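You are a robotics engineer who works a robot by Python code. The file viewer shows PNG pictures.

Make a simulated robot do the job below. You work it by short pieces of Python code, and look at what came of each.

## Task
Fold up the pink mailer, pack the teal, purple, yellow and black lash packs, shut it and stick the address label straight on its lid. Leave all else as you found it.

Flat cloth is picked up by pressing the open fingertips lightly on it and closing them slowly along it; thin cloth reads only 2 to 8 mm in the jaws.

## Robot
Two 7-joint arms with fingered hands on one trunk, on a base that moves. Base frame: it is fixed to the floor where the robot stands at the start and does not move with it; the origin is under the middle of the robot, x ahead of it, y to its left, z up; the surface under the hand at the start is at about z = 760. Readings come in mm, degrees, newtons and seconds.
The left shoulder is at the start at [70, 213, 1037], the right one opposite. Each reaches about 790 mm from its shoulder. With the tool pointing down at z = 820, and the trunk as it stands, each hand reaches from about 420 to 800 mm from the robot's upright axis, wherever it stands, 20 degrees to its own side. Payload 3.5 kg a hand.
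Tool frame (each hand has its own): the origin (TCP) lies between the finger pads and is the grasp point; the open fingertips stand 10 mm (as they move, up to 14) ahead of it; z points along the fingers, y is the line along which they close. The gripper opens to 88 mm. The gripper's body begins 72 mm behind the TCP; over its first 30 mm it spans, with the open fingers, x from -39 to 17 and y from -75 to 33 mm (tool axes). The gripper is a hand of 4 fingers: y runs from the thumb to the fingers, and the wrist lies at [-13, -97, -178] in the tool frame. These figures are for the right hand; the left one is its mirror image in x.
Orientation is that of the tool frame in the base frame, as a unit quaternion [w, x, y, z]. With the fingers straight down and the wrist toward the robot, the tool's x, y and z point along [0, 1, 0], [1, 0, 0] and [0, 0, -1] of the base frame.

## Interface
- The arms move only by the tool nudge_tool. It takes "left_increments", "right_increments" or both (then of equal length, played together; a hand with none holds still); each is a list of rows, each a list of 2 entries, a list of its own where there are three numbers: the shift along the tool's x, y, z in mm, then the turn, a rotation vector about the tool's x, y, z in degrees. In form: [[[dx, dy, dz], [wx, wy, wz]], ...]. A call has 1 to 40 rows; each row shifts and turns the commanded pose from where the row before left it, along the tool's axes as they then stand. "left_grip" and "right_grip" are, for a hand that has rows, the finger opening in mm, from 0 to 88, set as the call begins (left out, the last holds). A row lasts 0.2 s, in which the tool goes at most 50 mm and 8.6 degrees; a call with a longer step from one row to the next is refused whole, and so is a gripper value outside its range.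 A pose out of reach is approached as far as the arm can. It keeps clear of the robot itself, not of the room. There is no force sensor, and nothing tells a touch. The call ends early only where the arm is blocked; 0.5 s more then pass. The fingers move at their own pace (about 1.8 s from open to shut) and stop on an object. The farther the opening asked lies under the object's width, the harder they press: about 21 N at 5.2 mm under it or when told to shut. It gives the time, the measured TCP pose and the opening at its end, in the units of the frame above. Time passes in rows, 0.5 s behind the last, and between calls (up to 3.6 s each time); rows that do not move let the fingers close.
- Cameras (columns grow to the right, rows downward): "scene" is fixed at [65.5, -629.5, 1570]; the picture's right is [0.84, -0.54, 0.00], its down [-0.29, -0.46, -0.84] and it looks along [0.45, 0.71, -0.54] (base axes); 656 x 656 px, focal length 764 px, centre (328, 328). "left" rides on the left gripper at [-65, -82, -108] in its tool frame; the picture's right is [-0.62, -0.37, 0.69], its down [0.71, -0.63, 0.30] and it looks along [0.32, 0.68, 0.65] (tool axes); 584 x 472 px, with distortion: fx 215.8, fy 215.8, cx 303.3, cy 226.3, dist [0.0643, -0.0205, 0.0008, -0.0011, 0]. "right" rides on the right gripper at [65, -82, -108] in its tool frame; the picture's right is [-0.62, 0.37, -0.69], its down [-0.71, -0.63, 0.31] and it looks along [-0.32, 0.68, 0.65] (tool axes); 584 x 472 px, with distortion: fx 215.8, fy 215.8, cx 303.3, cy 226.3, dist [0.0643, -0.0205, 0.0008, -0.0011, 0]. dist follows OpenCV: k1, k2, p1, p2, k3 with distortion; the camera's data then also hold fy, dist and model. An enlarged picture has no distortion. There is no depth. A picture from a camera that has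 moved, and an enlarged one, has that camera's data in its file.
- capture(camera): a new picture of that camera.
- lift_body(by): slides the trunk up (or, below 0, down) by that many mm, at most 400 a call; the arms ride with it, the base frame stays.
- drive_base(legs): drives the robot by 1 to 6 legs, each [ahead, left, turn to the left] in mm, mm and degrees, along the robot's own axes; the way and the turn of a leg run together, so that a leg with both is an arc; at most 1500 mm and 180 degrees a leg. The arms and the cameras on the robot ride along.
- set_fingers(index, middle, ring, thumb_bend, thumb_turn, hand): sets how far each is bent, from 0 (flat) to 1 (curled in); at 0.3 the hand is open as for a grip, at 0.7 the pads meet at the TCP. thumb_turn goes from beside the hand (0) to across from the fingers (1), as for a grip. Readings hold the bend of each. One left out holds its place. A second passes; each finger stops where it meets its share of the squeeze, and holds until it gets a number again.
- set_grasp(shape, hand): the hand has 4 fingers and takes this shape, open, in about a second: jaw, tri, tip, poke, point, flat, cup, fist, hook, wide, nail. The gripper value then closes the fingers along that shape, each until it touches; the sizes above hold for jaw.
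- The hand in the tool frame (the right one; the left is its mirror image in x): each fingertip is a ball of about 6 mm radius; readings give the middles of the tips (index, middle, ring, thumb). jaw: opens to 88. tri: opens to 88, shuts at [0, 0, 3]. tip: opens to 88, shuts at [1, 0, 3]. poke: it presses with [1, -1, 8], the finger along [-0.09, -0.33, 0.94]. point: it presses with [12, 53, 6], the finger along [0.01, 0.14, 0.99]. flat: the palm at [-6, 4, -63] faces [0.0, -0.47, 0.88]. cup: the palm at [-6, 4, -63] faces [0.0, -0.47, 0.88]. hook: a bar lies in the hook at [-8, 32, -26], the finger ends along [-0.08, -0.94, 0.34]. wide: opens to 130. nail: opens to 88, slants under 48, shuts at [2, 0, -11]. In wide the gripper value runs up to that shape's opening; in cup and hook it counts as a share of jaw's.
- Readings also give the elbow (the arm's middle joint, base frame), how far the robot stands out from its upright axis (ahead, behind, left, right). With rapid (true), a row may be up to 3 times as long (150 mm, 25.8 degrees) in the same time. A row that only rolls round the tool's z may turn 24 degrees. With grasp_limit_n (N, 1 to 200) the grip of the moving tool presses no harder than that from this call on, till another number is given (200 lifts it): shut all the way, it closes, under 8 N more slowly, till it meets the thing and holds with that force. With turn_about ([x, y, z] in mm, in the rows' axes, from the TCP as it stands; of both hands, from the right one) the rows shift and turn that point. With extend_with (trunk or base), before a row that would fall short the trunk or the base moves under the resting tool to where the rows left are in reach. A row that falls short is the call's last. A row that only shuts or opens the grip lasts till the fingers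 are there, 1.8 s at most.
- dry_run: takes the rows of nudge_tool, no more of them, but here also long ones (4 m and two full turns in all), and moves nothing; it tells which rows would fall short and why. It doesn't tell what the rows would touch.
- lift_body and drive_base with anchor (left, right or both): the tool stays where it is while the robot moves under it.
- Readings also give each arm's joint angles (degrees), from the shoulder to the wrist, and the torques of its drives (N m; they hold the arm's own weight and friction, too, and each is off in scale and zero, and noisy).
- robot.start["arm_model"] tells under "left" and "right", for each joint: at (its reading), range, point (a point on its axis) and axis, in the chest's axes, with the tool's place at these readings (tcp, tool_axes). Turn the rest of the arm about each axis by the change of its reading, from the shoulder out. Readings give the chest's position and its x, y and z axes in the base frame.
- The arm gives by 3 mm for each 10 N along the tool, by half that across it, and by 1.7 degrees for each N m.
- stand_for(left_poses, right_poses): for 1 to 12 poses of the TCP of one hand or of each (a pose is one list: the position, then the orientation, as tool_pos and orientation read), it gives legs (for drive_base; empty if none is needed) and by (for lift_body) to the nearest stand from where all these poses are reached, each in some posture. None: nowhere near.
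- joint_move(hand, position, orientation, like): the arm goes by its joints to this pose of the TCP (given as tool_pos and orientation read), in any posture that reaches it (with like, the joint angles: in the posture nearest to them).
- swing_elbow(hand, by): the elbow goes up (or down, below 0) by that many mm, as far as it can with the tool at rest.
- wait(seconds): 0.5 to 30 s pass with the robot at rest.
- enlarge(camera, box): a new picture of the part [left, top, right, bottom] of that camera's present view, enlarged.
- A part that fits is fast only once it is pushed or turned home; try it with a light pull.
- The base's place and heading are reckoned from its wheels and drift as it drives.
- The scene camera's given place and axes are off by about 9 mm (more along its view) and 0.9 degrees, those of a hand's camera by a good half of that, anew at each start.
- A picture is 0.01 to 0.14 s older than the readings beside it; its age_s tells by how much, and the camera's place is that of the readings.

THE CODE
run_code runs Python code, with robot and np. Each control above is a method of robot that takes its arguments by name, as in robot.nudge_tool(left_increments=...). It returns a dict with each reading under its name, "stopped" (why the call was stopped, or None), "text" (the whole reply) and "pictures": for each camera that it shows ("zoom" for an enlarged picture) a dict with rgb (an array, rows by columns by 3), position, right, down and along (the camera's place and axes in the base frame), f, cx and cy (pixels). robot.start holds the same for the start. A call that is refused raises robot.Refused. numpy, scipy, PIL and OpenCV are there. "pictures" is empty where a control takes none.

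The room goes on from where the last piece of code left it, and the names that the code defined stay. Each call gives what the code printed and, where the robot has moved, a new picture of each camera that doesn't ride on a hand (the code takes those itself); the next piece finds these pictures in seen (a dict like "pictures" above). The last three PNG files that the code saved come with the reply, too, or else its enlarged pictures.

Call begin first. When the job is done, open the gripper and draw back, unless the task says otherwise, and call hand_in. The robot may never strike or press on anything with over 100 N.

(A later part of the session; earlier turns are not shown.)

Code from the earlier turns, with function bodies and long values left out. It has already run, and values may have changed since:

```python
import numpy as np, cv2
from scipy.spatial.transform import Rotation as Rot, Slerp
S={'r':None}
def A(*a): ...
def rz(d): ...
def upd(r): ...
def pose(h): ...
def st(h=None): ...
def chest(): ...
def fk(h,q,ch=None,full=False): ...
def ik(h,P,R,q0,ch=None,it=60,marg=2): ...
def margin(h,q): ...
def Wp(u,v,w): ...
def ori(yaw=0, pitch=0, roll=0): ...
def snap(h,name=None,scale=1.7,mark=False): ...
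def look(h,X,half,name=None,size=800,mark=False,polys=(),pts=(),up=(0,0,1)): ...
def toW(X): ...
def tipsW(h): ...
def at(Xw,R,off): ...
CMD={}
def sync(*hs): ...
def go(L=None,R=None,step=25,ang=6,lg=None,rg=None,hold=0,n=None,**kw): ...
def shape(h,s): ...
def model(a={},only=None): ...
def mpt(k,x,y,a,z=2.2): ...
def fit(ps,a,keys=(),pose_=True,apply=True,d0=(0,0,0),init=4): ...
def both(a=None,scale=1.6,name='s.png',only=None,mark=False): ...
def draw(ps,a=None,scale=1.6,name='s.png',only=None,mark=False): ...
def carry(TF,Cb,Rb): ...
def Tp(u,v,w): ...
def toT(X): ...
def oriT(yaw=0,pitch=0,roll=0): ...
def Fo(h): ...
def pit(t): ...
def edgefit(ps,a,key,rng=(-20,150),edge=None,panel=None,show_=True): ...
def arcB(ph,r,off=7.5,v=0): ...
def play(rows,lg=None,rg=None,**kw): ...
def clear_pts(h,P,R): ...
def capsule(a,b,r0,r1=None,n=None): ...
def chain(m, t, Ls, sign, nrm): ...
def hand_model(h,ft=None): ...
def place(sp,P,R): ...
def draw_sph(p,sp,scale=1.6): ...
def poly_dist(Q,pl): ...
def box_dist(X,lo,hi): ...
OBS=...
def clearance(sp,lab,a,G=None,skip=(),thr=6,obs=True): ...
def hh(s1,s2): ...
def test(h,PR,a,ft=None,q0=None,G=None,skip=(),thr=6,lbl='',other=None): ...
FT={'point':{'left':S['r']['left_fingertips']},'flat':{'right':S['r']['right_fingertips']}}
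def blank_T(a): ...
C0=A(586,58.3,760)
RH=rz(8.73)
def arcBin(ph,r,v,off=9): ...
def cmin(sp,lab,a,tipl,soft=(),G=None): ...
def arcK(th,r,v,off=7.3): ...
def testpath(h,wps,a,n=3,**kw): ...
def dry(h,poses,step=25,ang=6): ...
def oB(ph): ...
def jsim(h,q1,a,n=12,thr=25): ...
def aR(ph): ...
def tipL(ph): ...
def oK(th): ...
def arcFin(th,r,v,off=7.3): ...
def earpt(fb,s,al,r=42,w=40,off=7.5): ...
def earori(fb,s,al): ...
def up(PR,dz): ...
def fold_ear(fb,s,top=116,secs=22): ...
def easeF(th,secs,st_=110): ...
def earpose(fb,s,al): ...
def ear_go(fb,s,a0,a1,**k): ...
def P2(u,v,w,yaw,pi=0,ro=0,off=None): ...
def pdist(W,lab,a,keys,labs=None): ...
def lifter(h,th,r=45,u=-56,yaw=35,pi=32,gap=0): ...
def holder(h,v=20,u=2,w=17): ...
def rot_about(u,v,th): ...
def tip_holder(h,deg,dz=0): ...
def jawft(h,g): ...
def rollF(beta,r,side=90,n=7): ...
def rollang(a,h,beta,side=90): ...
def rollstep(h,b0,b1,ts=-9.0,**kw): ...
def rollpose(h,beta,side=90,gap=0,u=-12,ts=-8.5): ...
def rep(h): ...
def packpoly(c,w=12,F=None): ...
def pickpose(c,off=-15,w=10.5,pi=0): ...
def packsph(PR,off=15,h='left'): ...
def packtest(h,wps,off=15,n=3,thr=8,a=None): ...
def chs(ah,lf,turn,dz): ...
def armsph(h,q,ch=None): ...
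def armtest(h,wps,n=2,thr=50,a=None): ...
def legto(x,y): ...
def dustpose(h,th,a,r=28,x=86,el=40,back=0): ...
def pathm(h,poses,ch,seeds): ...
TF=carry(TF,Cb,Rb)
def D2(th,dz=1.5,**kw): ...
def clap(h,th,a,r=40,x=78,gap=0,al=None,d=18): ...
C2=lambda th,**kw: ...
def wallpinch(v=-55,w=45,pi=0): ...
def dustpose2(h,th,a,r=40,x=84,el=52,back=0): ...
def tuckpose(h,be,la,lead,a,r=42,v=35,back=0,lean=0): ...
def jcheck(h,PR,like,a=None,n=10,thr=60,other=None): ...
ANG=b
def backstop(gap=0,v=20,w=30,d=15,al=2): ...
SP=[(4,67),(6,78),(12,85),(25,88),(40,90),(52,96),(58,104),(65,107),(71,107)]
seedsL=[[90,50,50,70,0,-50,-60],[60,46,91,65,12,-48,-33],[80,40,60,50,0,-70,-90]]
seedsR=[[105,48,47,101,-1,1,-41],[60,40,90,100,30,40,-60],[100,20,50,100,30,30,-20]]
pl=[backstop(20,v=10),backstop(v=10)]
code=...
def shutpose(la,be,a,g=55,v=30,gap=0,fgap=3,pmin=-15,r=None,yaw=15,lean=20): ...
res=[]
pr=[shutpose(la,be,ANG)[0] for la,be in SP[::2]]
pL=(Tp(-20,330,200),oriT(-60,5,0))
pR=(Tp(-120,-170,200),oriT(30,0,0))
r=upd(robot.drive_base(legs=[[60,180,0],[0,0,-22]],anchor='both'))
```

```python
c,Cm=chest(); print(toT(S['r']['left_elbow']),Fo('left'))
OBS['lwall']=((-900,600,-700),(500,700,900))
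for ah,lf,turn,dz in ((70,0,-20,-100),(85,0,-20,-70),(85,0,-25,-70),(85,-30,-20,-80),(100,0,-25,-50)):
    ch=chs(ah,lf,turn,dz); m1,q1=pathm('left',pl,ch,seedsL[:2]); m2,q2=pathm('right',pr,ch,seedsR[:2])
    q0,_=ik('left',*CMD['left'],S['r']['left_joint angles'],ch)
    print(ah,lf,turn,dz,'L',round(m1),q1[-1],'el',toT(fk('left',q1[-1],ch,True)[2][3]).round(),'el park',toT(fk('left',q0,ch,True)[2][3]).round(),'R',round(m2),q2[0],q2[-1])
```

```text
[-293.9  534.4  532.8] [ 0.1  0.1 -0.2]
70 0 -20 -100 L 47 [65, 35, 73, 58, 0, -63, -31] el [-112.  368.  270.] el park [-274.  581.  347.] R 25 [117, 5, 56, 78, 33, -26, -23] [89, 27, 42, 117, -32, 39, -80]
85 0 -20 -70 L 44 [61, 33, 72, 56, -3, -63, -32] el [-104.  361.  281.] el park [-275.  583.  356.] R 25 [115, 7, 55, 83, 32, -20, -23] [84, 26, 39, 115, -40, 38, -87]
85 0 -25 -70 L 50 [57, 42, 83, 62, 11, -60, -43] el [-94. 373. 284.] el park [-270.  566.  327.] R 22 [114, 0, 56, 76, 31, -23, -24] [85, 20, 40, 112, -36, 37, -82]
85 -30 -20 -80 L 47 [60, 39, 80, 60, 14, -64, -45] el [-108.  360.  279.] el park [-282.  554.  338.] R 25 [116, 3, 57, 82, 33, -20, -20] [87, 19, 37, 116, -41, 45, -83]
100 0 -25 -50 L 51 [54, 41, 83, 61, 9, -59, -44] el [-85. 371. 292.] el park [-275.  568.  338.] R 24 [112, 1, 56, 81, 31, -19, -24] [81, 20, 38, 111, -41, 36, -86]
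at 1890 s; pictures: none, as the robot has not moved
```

```python
pL=(Tp(50,235,170),oriT(-55,10,0))
testpath('left',[pL],ANG,n=2,thr=40); go(L=pL,hold=1); print(toT(S['r']['left_elbow']),S['r']['left_joint angles'])
def drv(leg,anchor='both'):
    r=upd(robot.drive_base(legs=[leg],**({'anchor':anchor} if anchor else {}))); sync(); print(r['stopped'],r['robot x, y, heading'],toT(chest()[0]).round(),'elbows',toT(r['left_elbow']).round(),toT(r['right_elbow']).round()); return r
drv([45,-15,0]); 
if toT(S['r']['left_elbow'])[1]<480: drv([0,0,-20])
if toT(S['r']['left_elbow'])[1]<480: drv([38,10,0])
st()
```

```text
0.5 l e0 m58 [99, 35, 48, 76, 9, -22, -89] {} 
1.0 l e0 m49 [93, 26, 52, 65, 7, -20, -85] {} 
[-241.9  455.5  485. ] [93.6, 26.4, 50.8, 66.4, 6.2, -19.8, -84.6]
None [130.9, 87.1, 10.8] [-538.  114.  484.] elbows [-221.  482.  498.] [-401. -389.  485.]
left P [691.2 308.8 929.6] y [0.7, -0.7, 0.17] z [0.12, -0.12, -0.98] g 31.1 jaw j [97, 35, 50, 82, 7, -12, -87] el [384, 504, 1258]
right P [ 599.1 -118.9  959. ] y [0.76, 0.65, 0.0] z [0.0, 0.0, -1.0] g 21.2 jaw j [106, 83, 60, 126, 40, 12, -85] el [359, -385, 1245]
at 1894 s; pictures: scene
```

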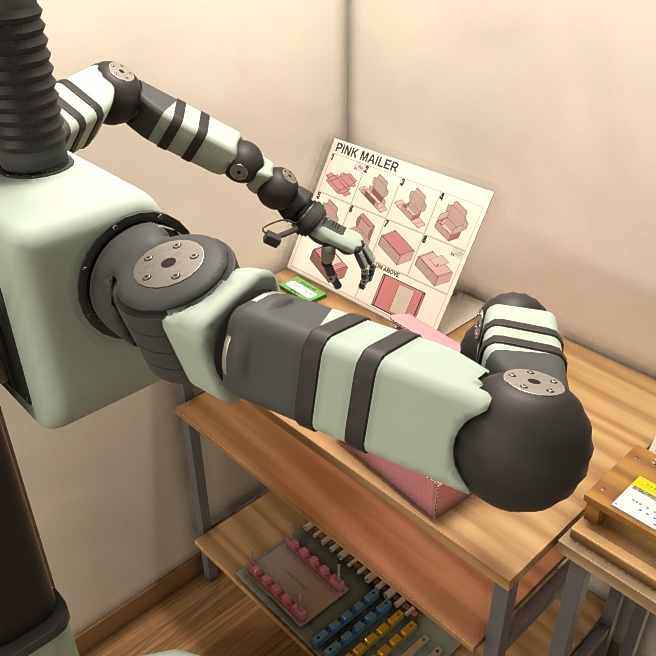

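```python
shape('left','flat')
Bp=backstop(45,v=50,w=90,d=25,al=-12)
testpath('left',[(Tp(70,215,150),oriT(-65,20,0))],ANG,n=2,thr=40)
go(L=(Tp(70,215,150),oriT(-65,20,0)),hold=1); print(toT(S['r']['left_elbow']))
drv([0,0,-10]); drv([0,0,-10])
upd(robot.lift_body(by=-75,anchor='both')); sync(); print(toT(S['r']['left_elbow'])); st()
testpath('left',[Bp,backstop(20,v=10)],ANG,n=2,thr=25)
```

```text
0.5 l e0 m56 [92, 33, 51, 74, 0, -20, -91] {} 
1.0 l e0 m53 [85, 30, 53, 64, -6, -28, -94] {} 
[-211.4  458.6  450.3]
None [131.1, 83.6, 1.0] [-535.  114.  489.] elbows [-190.  477.  469.] [-395. -382.  510.]
None [136.8, 84.6, -8.5] [-536.  114.  489.] elbows [-180.  485.  480.] [-399. -370.  521.]
[-201.1  505.5  440.9]
left P [714.6 301.2 914.1] y [0.55, -0.76, 0.34] z [0.19, -0.28, -0.94] g 0.0 flat j [111, 68, 40, 94, 2, -21, -97] el [400, 530, 1201]
right P [ 601.6 -110.2  961. ] y [0.76, 0.65, -0.0] z [-0.0, -0.0, -1.0] g 21.2 jaw j [111, 48, 65, 113, 41, 0, -73] el [346, -366, 1243]
0.5 l e0 m62 [97, 55, 50, 82, 5, -36, -56] {} 
1.0 l e0 m65 [77, 44, 67, 68, 3, -50, -20] {'thenar/lid': 10, 'thenar/dustL': 10, 'f3/lid': 11, 'f3/dustL': 11, 't3/lid': 19, 't3/dustL': 22} 
1.5 l e0 m48 [68, 34, 70, 50, -3, -64, -23] {'thenar/lid': -1, 'thenar/dustL': -1, 'f3/lid': 2, 'f3/dustL': 2, 't3/lid': 10, 't3/dustL': 22, 'palm/sideL': 23, 'palm/back': 24, 'palm/lid': 24, 'palm/beL': 24, 'palm/dustL': 24, 'f2/back': 25, 'f0/lid': 25, 'f0/dustL': 25} 
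2.0 l e4 m13 [59, 16, 75, 15, 0, -86, -31] {'thenar/lid': -7, 'f3/lid': -5, 'thenar/dustL': -5, 'f3/dustL': -2, 't3/lid': 1, 'thenar/back': 7, 'thenar/sideL': 7, 't2/table': 8, 'thenar/beL': 9, 'thenar/spineL': 9, 'thenar/innerL': 10, 'f2/table': 11, 'f3/back': 14, 'palm/sideL': 14, 'palm/back': 15, 'palm/beL': 15, 'palm/lid': 16, 'palm/dustL': 16, 't3/back': 17, 'f0/back': 18, 'f0/lid': 18, 'f3/spineL': 18, 'palm/spineL': 18, 'f3/innerL': 18, 't0/back': 19, 'palm/innerL': 19, 't1/back': 20, 'f1/back': 20, 'f3/sideL': 20, 'f2/back': 21, 't2/back': 21, 't0/lid': 21, 'f3/beL': 21, 'f0/dustL': 22, 'f1/lid': 24, 'f2/beL': 24, 'f2/sideL': 24, 't1/table': 24, 't2/base': 25}
at 1902 s; pictures: scene
```

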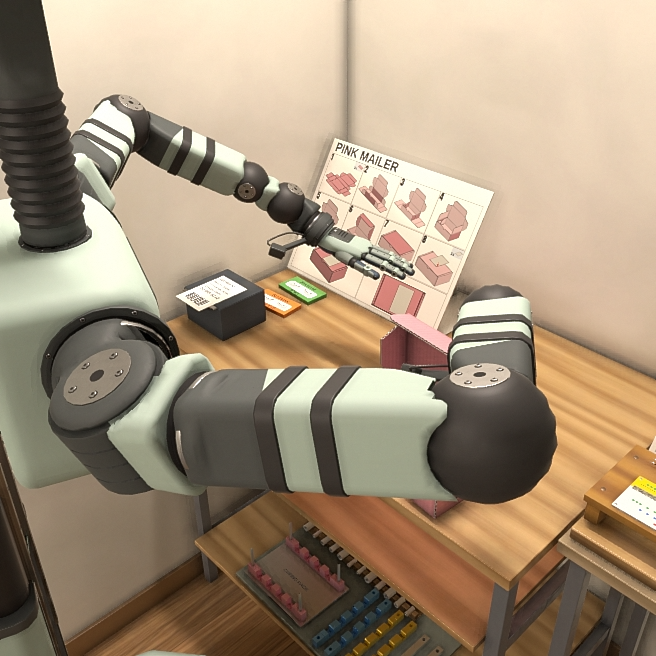

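```python
upd(robot.set_fingers(index=0.3,middle=0.3,ring=0.3,hand='left')); print(np.array(S['r']['left_fingertips']).round(),S['r']['left_bend'])
FT['cupL']=np.array(S['r']['left_fingertips'])
def backstop(gap=0,v=30,w=36,d=15,al=-3):
    al=np.radians(al); d=np.radians(d)
    f=A(-np.sin(al)*np.cos(d),-np.cos(al)*np.cos(d),-np.sin(d)); p=A(-np.cos(al),np.sin(al),0)
    y=0.8*f-0.6*p; z=0.6*f+0.8*p; R=RH@np.c_[np.cross(y,z),y,z]
    return at(A(68.5+6+gap,v,w),R,FT['cupL'][1])
c,Cm=chest()
for ah in (0,40,60):
  for al in (-12,-3):
    ch=(c+TF[1]@A(ah,0,0),Cm); q=None
    q,e=ik('left',*backstop(al=al),[68,34,70,50,-3,-64,-23],ch); hs,lab=hand_model('left'); sp=armsph('left',q,ch)
    m2,q2=pathm('right',pr,ch,seedsR[:2])
    print(ah,al,round(e),round(margin('left',q)),np.round(q).astype(int).tolist(),clearance(place(hs,*backstop(al=al)),lab,ANG,thr=9),clearance(sp,np.array(['arm']*len(sp)),ANG,thr=60),'R',round(m2))
```

```text
[[ -6.  49.   2.]
 [  9.  50.   3.]
 [ 22.  50.   0.]
 [-34.  47. -38.]] [0.32, 0.3, 0.3, 0.33, 0.12]
0 -12 0 43 [58, 31, 78, 45, -8, -60, -24] {'thenar/lid': -5, 'thenar/dustL': -4, 'f3/lid': -2, 'f3/dustL': -1, 't1/back': 0, 't0/back': 1, 't2/back': 2, 'thenar/back': 7, 'thenar/sideL': 7, 't0/lid': 8, 'f0/back': 9, 'thenar/spineL': 9} {'arm/table': 49} R 23
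0 -3 2 9 [58, 15, 78, 11, 0, -85, -30] {'t1/back': 0, 't0/back': 0, 't2/back': 3, 'thenar/lid': 5, 'thenar/dustL': 6, 'f3/lid': 7, 't0/lid': 8, 'f3/dustL': 8} {'arm/table': 51} R 23
40 -12 0 60 [58, 39, 76, 62, -9, -51, -26] {'thenar/lid': -5, 'thenar/dustL': -4, 'f3/lid': -2, 'f3/dustL': -1, 't1/back': 0, 't0/back': 1, 't2/back': 2, 'thenar/back': 7, 'thenar/sideL': 7, 't0/lid': 8, 'f0/back': 9, 'thenar/spineL': 9} {'arm/table': 49} R 25
40 -3 0 46 [60, 31, 73, 48, -7, -65, -26] {'t1/back': 0, 't0/back': 0, 't2/back': 3, 'thenar/lid': 5, 'thenar/dustL': 6, 'f3/lid': 7, 't0/lid': 8, 'f3/dustL': 8} {'arm/table': 49} R 25
60 -12 0 64 [59, 41, 74, 69, -10, -47, -27] {'thenar/lid': -5, 'thenar/dustL': -4, 'f3/lid': -2, 'f3/dustL': -1, 't1/back': 0, 't0/back': 1, 't2/back': 2, 'thenar/back': 7, 'thenar/sideL': 7, 't0/lid': 8, 'f0/back': 9, 'thenar/spineL': 9} {'arm/table': 49} R 21
60 -3 0 55 [61, 35, 72, 57, -8, -60, -27] {'t1/back': 0, 't0/back': 0, 't2/back': 3, 'thenar/lid': 5, 'thenar/dustL': 6, 'f3/lid': 7, 't0/lid': 8, 'f3/dustL': 8} {'arm/table': 49} R 21
at 1904 s; pictures: scene
```

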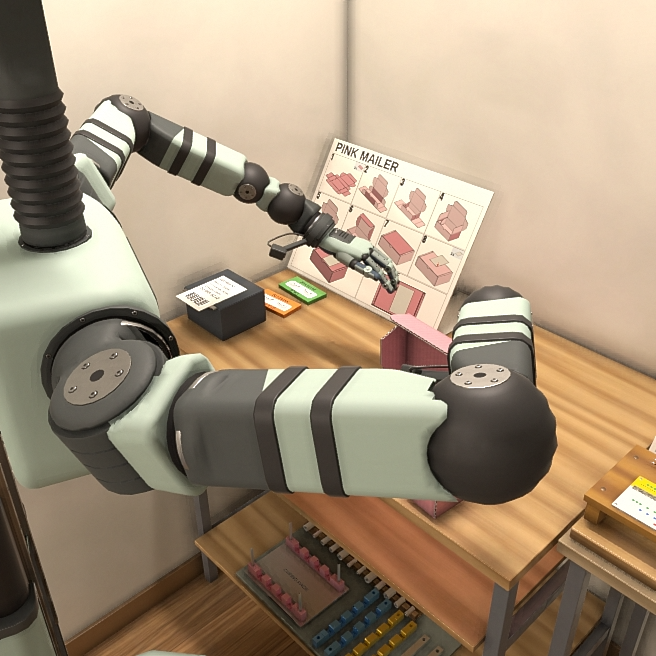

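```python
Bq=backstop(45,v=110,w=85,al=-15); Bp=backstop(30,v=60,w=50,al=-12)
armtest('left',[Bq,Bp],n=2,thr=45)
go(L=[Bq,Bp],step=15,hold=1); print(toT(S['r']['left_elbow']))
d=rz(-S['r']['robot x, y, heading'][2])@TF[1]@A(40,0,0); drv([float(d[0]),float(d[1]),0])
pR=(Wp(-80,-110,200),ori(30,-5,0)); go(R=pR,rg=55,hold=2); st()
ps=[snap('left'),snap('right')]; Cb,Rb=C0.copy(),RH.copy(); ANG=fit(ps,ANG,keys=('lid','tuck')); TF=carry(TF,Cb,Rb); draw(ps,ANG)
```

```text
0.5 e0 m69 [89, 54, 54, 71, -4, -46, -55] {} {}
1.0 e0 m41 [63, 39, 80, 43, -6, -69, -21] {} {}
1.5 e0 m36 [61, 34, 80, 38, -6, -69, -22] {} {}
2.0 e0 m30 [59, 28, 80, 32, -6, -71, -23] {} {}
[-149.6  328.   269.3]
None [171.9, 92.1, -8.4] [-499.  113.  415.] elbows [-117.  379.  284.] [-402. -383.  482.]
left P [700.  136.7 828.7] y [0.8, -0.56, -0.2] z [-0.59, -0.79, -0.16] g 36.1 fingers j [59, 39, 78, 55, -6, -58, -26] el [507, 422, 1044]
right P [571.9 -74.5 962.5] y [0.81, 0.58, -0.09] z [-0.07, -0.05, -1.0] g 53.2 jaw j [117, 45, 65, 129, 49, 9, -52] el [388, -347, 1269]
fit 15092 -> 9691 d [1.1 6.1 1.2] {'lid': 3, 'tuck': 71}
C0 [639.4  47.8 760. ] heading 6.54
at 1911 s; pictures: scene, s.png
```

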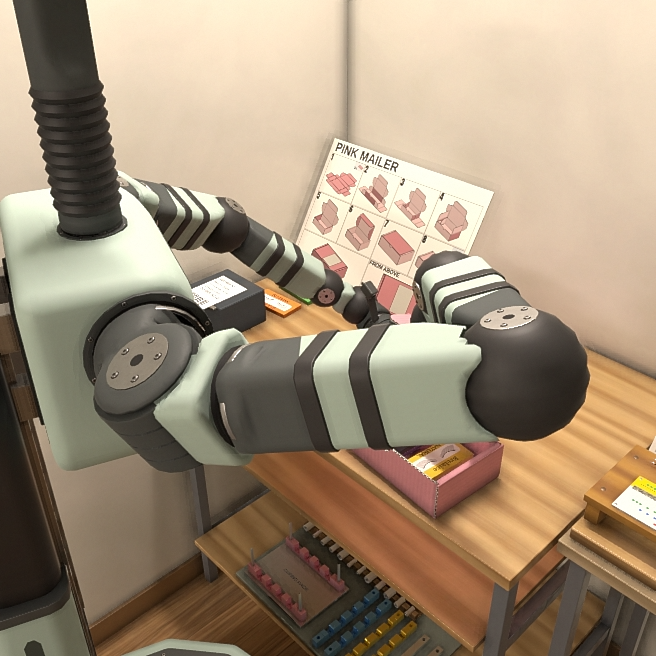

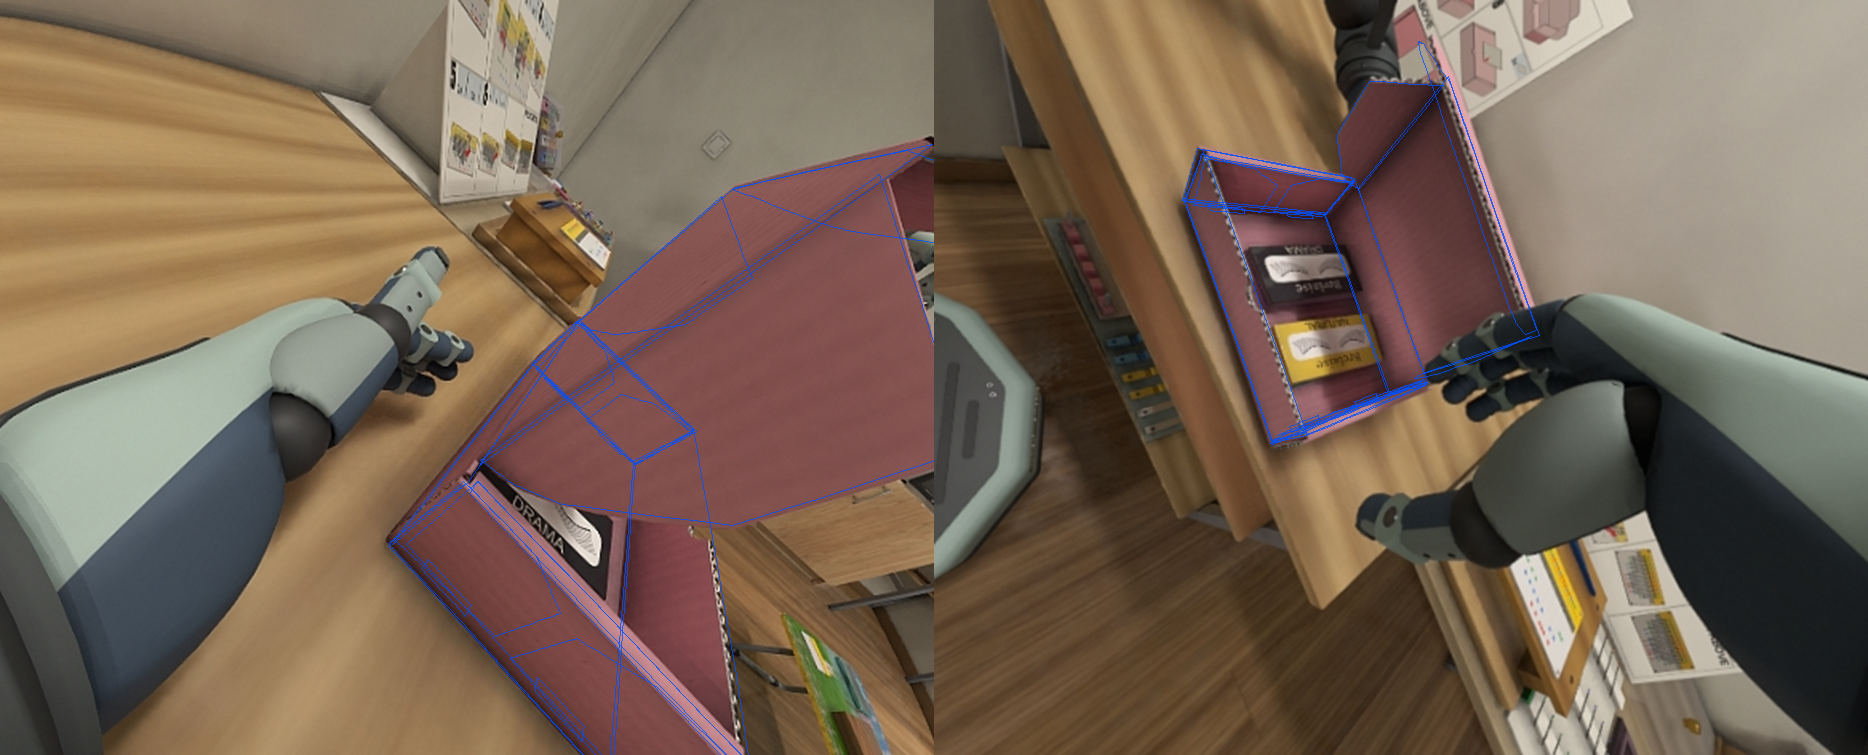

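```python
ANG.update(tuck=67,lid=3.5)
test('left',backstop(0),ANG,thr=8)
go(L=backstop(12),step=8); go(L=backstop(0.5),step=4,hold=2); print(tipsW('left'),Fo('left'))
HWs=place(hand_model('left')[0],*pose('left'))
SP=[(3.5,67),(6,78),(12,85),(25,88),(40,90),(52,96),(58,104),(65,107),(71,107)]
P0=shutpose(3.5,67,ANG,gap=25)[0]
testpath('right',[up(P0,15),P0],ANG,n=3,thr=15,other=HWs)
q=None
for la,be in SP:
    PR,pi,r_=shutpose(la,be,ANG); a={**ANG,'lid':la,'tuck':be}
    q,W=test('right',PR,a,ft=jawft('right',55),q0=q,lbl='%d/%d p%.0f r%.0f tip %s'%(la,be,pi,r_,mpt('tuck',315.5,0,a,0.2)[[0,2]].round()),thr=8,other=HWs)
dry('right',[up(P0,15),P0]+[shutpose(la,be,ANG)[0] for la,be in SP])
```

```text
l e0 m47 [60, 33, 75, 49, -5, -65, -28] {'t0/back': -1, 't1/back': 0, 't2/back': 3, 'thenar/lid': 5, 'thenar/dustL': 6, 'f3/lid': 7, 't0/lid': 8} 
[[ 75.3  28.8  50.5]
 [ 75.9  29.9  35.6]
 [ 78.3  35.1  23.5]
 [106.7  46.6  84.4]] [-0.8 -0.6 -0.3]
0.3 r e0 m30 [115, 32, 68, 114, 49, 1, -42] {'t2/tuck': -7, 't1/tuck': -5, 'f1/tuck': -4, 'f2/tuck': 2, 'f0/tuck': 4, 't0/tuck': 4} hh 174
0.7 r e0 m35 [112, 19, 71, 97, 49, -9, -36] {'t1/tuck': 14} hh 140
1.0 r e0 m29 [110, 6, 72, 74, 51, -20, -33] {} hh 129
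1.3 r e0 m29 [110, 6, 72, 74, 50, -19, -33] {} hh 126
1.7 r e0 m29 [109, 6, 72, 75, 50, -19, -33] {} hh 121
2.0 r e0 m29 [108, 6, 72, 75, 50, -18, -33] {} hh 116
3/67 p-15 r46 tip [  9. 213.] r e0 m31 [106, 8, 71, 78, 48, -15, -32] {'t3/tuck': 0} hh 93
6/78 p-12 r45 tip [ -0. 200.] r e0 m34 [105, 11, 72, 85, 45, -8, -31] {'t3/tuck': 0} hh 88
12/85 p-9 r44 tip [-14. 185.] r e0 m38 [104, 15, 72, 93, 43, -1, -30] {'t3/tuck': 0} hh 83
25/88 p-5 r42 tip [-38. 160.] r e0 m41 [102, 19, 71, 103, 39, 9, -30] {'t3/tuck': 0, 't0/lid': 7} hh 79
40/90 p1 r41 tip [-58. 128.] r e0 m32 [98, 23, 68, 112, 32, 22, -34] {'t3/tuck': 0, 't1/lid': 3, 't0/lid': 3, 't2/lid': 6} hh 77
52/96 p12 r39 tip [-64.  97.] r e0 m26 [90, 28, 63, 118, 15, 36, -51] {'t3/tuck': 0, 't1/lid': 3, 't0/lid': 4, 't2/lid': 5} hh 78
58/104 p17 r38 tip [-59.  80.] r e0 m26 [85, 30, 60, 118, 1, 39, -64] {'t3/tuck': 0, 't1/lid': 3, 't2/lid': 5, 't0/lid': 5} hh 76
65/107 p22 r37 tip [-57.  63.] r e0 m27 [79, 31, 57, 117, -15, 40, -79] {'t3/tuck': 0, 't1/lid': 3, 't2/lid': 4, 't0/lid': 5} hh 75
71/107 p28 r36 tip [-56.  50.] r e0 m29 [74, 31, 54, 115, -31, 38, -93] {'t3/tuck': 0, 't3/front': 1, 't1/lid': 3, 't2/lid': 4, 't0/lid': 5} hh 74
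every row is in reach
at 1913 s; pictures: scene
```

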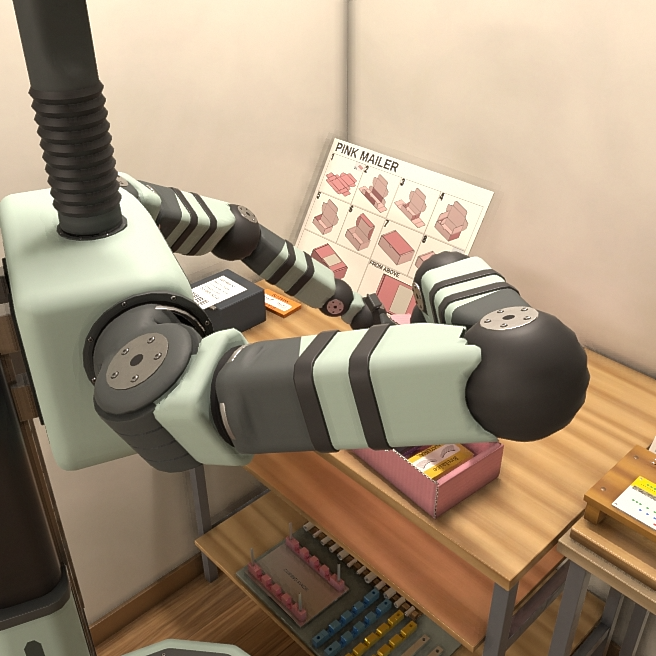

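```python
w0=up(CMD['right'],50); testpath('right',[w0,up(P0,15)],ANG,n=2,thr=15)
go(R=[w0,up(P0,15)]); go(R=P0,step=10); go(R=shutpose(3.5,67,ANG,gap=3)[0],step=6,hold=1)
A0=dict(ANG)
for la,be in [(4,72),(6,79),(12,86),(19,88),(26,89),(33,90),(40,91)]:
    go(R=shutpose(la,be,A0)[0],step=6,ang=3); print(la,be,Fo('right'),Fo('left'))
ps=[snap('left'),snap('right')]; b=fit(ps,{**ANG,'lid':la,'tuck':be},keys=('lid','tuck'),apply=False); draw(ps,b,only=('dust','lid','tuck','spine','front'))
```

```text
0.5 r e0 m15 [120, 45, 67, 129, 51, 5, -50] {} 
1.0 r e0 m15 [123, 45, 68, 129, 53, 1, -49] {} 
1.5 r e0 m34 [117, 26, 71, 106, 50, -7, -37] {} 
2.0 r e0 m29 [111, 6, 72, 75, 50, -20, -32] {} 
4 72 [ 0.4  0.4 -2. ] [-0.5 -1.1 -0.2]
6 79 [ 0.6  0.7 -2.7] [-0.5 -0.7 -0.2]
12 86 [ 1.5  0.9 -3.6] [-0.3 -0.4 -0.3]
19 88 [ 1.9  1.3 -4.4] [-0.4 -0.8 -0.2]
26 89 [ 1.8  1.4 -5.3] [-0.4 -0.6 -0.2]
33 90 [ 1.9  1.  -5. ] [-0.5 -0.5 -0. ]
40 91 [ 2.5  1.4 -4.3] [-0.5 -0.7 -0.4]
fit 10646 -> 9321 d [-2.3 -1.  -0.6] {'lid': 40, 'tuck': 99}
at 1925 s; pictures: scene, s.png
```

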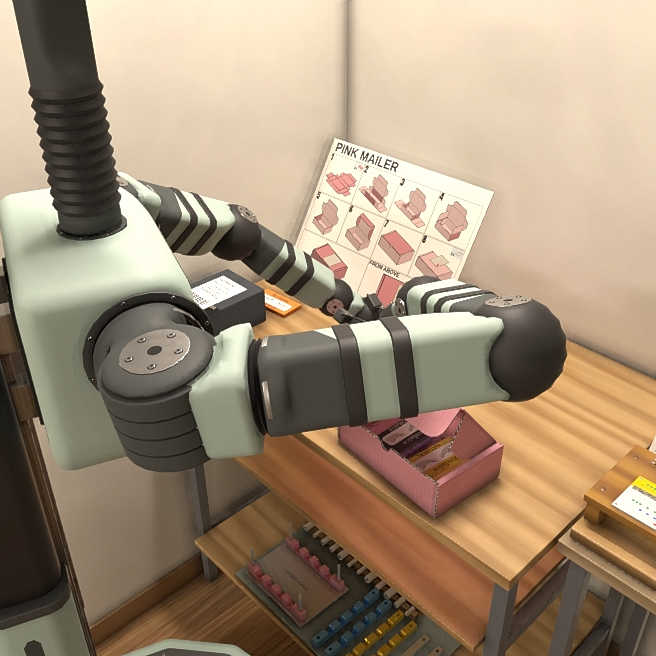

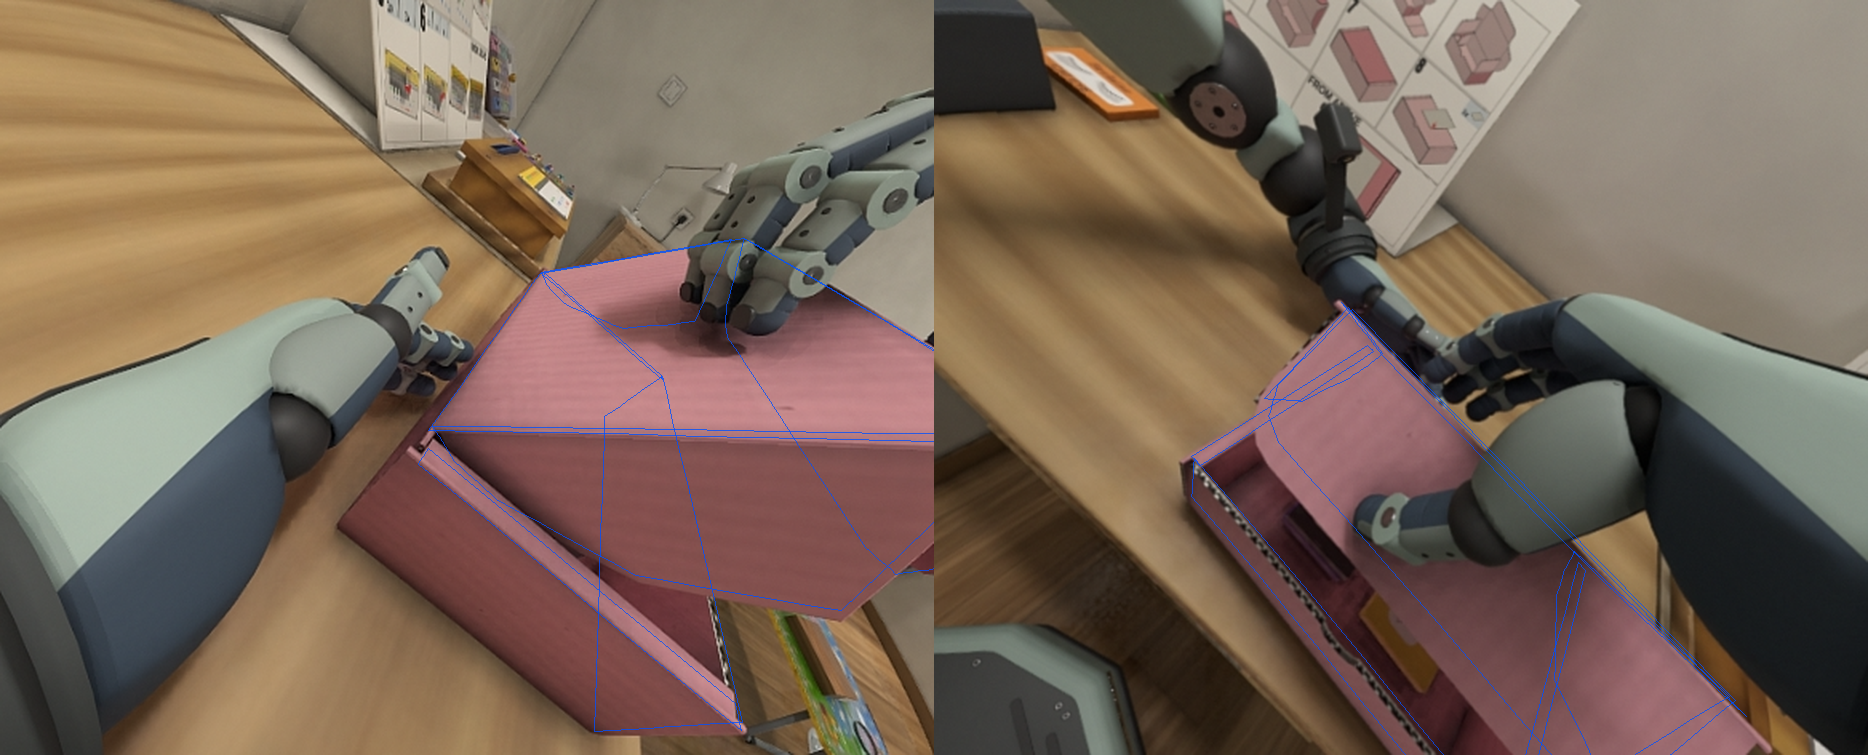

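```python
import inspect
src={}
for i in range(1,30):
    try: t=open(f'/workdir/lib{i}.py').read()
    except: continue
    import ast
    for n in ast.parse(t).body:
        if isinstance(n,ast.FunctionDef): src[n.name]=(i,ast.get_source_segment(t,n))
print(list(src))
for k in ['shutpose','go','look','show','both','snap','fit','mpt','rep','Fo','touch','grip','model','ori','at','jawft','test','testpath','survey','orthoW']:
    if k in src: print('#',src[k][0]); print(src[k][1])
```

```text
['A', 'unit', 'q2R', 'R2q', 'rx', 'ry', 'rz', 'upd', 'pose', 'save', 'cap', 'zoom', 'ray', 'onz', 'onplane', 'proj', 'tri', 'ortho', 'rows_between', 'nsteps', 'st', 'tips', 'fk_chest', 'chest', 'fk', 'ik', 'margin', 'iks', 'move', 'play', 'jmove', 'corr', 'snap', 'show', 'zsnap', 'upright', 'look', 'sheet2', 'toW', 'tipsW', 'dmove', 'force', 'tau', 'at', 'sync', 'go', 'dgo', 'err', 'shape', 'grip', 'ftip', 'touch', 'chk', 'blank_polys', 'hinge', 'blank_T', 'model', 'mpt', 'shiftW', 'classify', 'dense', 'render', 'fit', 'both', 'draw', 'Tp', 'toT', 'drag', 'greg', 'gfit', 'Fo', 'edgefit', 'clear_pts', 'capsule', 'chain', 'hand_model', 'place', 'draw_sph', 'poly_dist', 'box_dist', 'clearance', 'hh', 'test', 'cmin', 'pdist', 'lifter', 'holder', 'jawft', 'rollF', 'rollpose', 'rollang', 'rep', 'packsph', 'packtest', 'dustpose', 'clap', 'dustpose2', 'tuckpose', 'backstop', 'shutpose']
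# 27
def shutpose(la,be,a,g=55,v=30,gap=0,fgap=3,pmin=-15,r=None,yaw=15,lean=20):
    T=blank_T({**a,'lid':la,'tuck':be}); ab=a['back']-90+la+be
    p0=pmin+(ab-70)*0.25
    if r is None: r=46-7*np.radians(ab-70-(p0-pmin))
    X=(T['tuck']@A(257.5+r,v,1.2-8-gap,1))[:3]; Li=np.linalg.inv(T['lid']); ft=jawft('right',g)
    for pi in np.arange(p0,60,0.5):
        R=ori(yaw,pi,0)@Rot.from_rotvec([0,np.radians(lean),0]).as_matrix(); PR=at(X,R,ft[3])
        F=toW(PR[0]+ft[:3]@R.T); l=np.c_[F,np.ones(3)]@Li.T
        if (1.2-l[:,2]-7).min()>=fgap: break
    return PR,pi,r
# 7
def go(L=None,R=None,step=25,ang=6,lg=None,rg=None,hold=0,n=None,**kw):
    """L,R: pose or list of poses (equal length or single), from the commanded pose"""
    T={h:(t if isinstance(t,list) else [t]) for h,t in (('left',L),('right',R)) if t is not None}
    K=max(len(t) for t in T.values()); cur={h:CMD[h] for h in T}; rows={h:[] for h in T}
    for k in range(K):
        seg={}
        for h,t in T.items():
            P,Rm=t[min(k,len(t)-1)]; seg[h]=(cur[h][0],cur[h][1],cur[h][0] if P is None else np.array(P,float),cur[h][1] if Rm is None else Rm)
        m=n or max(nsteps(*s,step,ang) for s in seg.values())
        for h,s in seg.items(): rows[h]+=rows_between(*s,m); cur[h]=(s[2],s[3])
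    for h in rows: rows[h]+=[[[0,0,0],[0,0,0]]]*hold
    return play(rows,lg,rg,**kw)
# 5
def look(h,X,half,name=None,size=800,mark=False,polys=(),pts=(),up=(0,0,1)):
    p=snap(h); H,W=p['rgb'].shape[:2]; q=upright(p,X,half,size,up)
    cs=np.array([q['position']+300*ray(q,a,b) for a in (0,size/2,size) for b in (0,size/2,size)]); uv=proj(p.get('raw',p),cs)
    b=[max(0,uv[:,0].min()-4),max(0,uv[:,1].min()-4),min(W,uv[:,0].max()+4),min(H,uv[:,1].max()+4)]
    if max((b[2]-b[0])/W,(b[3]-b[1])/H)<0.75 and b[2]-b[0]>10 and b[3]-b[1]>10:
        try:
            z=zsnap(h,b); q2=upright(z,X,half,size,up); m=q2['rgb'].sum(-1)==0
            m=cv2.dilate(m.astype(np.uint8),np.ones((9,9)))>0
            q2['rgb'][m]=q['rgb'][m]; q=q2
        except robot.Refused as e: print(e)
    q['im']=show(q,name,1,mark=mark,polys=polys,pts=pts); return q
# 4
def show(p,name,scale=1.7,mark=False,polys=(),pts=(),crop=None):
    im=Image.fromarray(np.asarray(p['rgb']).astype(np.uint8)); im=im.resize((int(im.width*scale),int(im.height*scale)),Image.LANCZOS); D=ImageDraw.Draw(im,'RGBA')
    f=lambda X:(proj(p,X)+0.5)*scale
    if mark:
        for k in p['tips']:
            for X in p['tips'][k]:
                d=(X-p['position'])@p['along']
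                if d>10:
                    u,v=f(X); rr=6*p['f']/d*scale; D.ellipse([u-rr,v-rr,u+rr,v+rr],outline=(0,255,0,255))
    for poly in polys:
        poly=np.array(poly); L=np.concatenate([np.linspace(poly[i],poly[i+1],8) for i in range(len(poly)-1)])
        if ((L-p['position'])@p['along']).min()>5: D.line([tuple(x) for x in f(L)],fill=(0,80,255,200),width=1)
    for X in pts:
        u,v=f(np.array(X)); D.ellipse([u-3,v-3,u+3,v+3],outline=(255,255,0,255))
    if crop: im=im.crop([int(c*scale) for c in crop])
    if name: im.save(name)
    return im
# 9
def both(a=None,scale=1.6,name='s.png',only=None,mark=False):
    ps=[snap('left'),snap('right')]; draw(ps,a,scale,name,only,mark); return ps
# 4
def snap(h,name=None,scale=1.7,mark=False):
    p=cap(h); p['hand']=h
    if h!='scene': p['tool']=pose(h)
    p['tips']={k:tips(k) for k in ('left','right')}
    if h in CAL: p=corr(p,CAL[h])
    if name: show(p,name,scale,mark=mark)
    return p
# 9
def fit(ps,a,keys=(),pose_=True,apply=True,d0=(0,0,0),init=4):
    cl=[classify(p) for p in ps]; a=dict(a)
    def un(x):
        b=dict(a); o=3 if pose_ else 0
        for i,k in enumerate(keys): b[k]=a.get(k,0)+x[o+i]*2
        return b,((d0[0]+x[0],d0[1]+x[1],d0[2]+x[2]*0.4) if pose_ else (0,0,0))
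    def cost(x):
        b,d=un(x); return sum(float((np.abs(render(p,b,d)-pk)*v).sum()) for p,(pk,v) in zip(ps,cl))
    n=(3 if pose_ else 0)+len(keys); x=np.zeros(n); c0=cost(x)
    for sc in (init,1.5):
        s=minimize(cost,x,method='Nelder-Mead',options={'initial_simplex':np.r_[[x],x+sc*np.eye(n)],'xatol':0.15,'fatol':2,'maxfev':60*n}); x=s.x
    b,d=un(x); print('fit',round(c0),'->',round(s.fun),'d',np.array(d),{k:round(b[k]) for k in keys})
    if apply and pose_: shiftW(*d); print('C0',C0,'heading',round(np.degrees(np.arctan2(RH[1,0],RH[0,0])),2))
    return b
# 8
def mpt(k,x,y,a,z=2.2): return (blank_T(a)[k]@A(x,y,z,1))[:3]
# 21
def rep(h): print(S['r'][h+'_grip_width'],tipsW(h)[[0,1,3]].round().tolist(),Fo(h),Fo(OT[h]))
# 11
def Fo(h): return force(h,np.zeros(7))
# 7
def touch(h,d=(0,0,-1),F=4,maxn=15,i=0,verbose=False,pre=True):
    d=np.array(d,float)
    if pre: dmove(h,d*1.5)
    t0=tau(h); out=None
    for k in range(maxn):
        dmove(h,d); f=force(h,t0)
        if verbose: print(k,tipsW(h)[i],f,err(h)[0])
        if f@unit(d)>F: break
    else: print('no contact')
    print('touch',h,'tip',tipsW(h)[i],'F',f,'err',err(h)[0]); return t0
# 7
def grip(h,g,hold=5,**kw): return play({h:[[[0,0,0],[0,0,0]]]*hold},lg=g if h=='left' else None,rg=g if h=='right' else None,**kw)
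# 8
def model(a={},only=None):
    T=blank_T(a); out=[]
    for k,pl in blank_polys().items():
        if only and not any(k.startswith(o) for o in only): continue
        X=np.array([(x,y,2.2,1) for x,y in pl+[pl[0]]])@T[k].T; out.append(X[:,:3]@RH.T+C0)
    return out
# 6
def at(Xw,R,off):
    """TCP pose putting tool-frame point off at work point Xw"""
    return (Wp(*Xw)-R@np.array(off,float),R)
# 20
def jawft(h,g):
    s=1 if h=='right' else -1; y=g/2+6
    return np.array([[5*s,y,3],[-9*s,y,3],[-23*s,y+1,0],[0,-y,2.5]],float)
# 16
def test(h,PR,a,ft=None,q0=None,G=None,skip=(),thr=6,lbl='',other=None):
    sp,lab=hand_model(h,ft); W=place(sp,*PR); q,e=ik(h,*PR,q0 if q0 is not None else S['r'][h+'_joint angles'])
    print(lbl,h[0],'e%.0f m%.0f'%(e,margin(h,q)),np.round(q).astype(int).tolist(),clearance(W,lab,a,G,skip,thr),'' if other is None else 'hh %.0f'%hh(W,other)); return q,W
at 1925 s; pictures: none, as the robot has not moved
```

```python
a={**A0,'lid':40,'tuck':90}
ps=both(a,only=('lid','tuck','front','dust'))
q=look('scene',Wp(0,0,60),260,'sc.png')
rep('right'); rep('left')
print(toW(pose('right')[0]), S['r']['right_joint angles'])
```

```text
55.0 [[15.0, 52.0, 145.0], [18.0, 39.0, 140.0], [-50.0, 30.0, 143.0]] [ 2.5  1.4 -4.3] [-0.5 -0.7 -0.4]
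36.1 [[73.0, 29.0, 50.0], [74.0, 31.0, 35.0], [105.0, 47.0, 83.0]] [-0.5 -0.7 -0.4] [ 2.5  1.4 -4.3]
[-16.1  37.9 145.6] [98.1, 23.2, 67.2, 112.6, 31.6, 22.7, -33.7]
at 1925 s; pictures: s.png, sc.png
```

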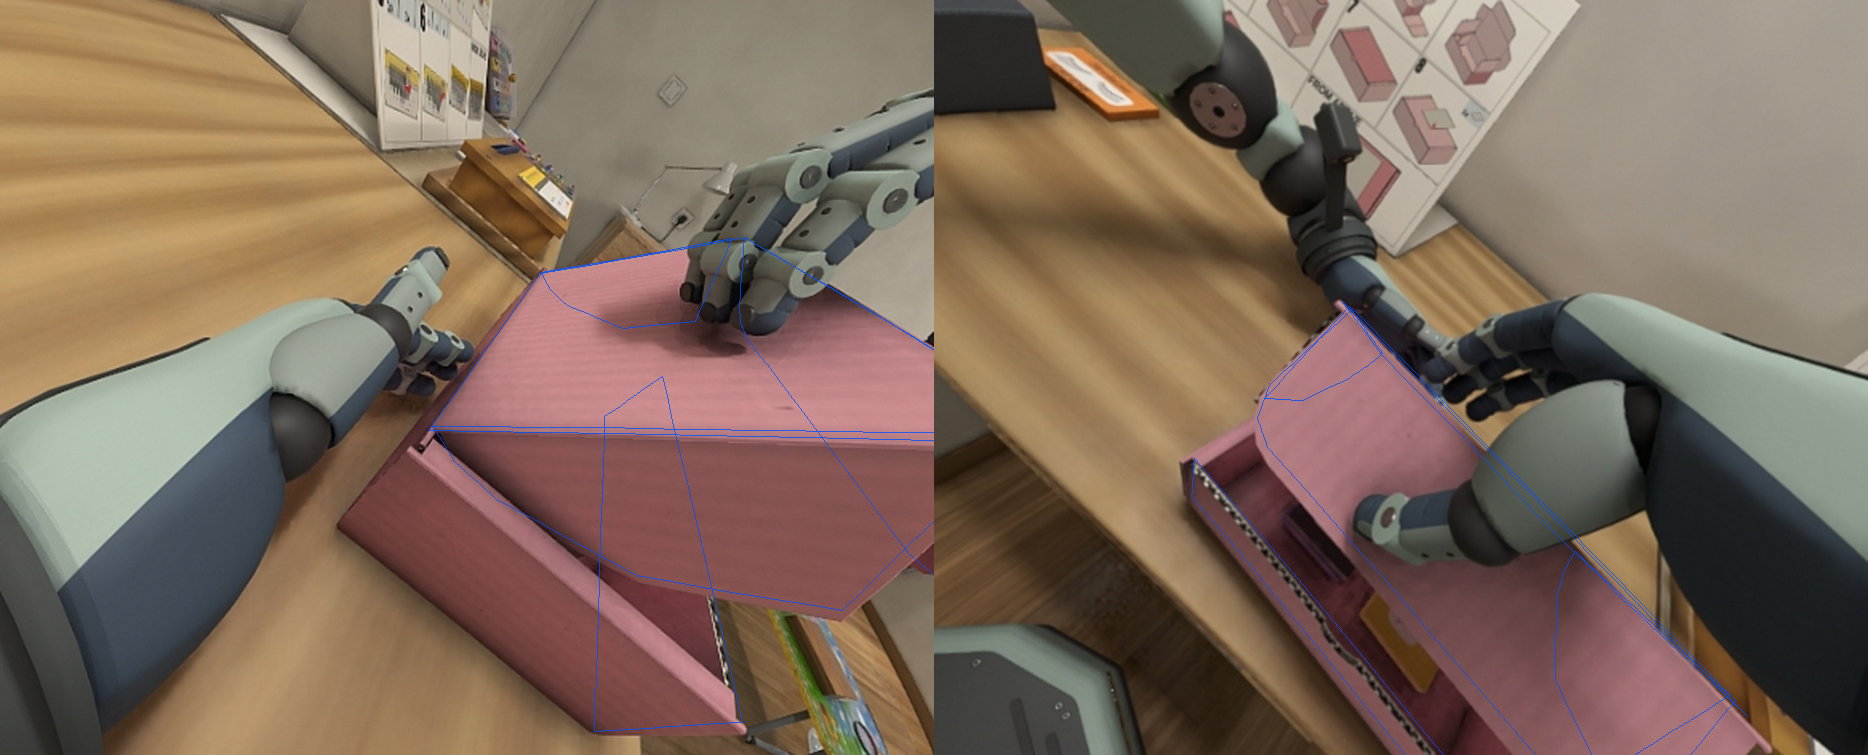

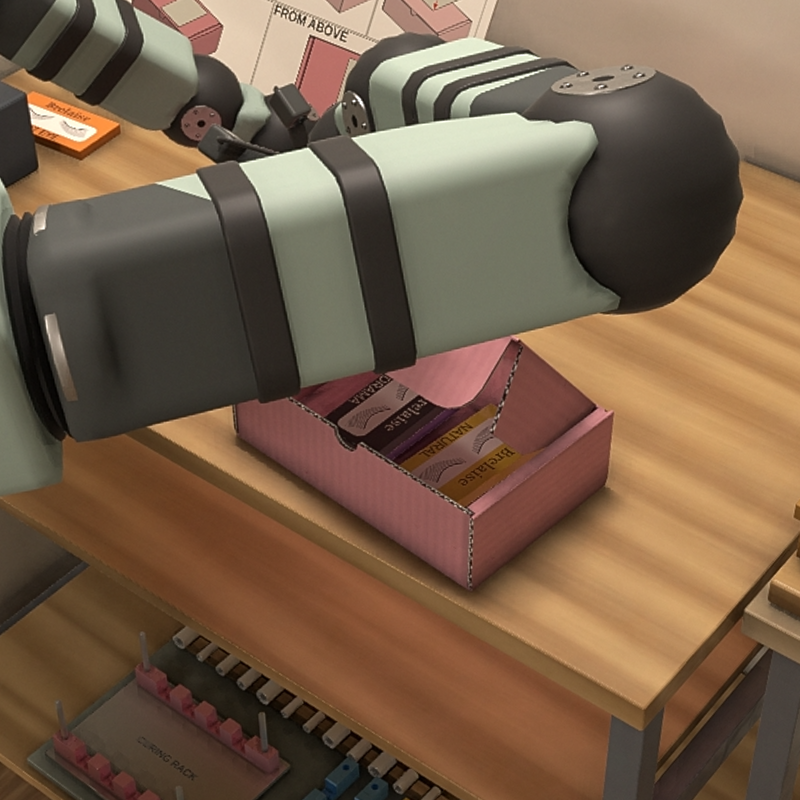

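```python
for la,be in [(46,93),(52,96),(58,104)]:
    go(R=shutpose(la,be,A0)[0],step=6,ang=3); rep('right')
a={**A0,'lid':58,'tuck':104}
ps=both(a,only=('lid','tuck','front','dust'))
q=look('scene',Wp(0,0,60),200,'sc.png',polys=model(a,('tuck','front')))
q=look('right',Wp(-62,40,70),90,'r.png',polys=model(a,('tuck','front')))
```

```text
53.6 [[8.0, 50.0, 139.0], [12.0, 38.0, 134.0], [-54.0, 28.0, 132.0]] [ 2.2 -0.2 -2.5] [-0.5 -0.6 -0.5]
54.3 [[2.0, 51.0, 130.0], [6.0, 38.0, 125.0], [-59.0, 28.0, 116.0]] [ 4.2  2.4 -4.8] [-1.  -0.6 -0.3]
53.1 [[1.0, 51.0, 122.0], [5.0, 39.0, 118.0], [-59.0, 29.0, 104.0]] [ 2.4  0.5 -2.7] [-1.9 -0.6 -0.1]
at 1929 s; pictures: scene, s.png, sc.png, r.png
```

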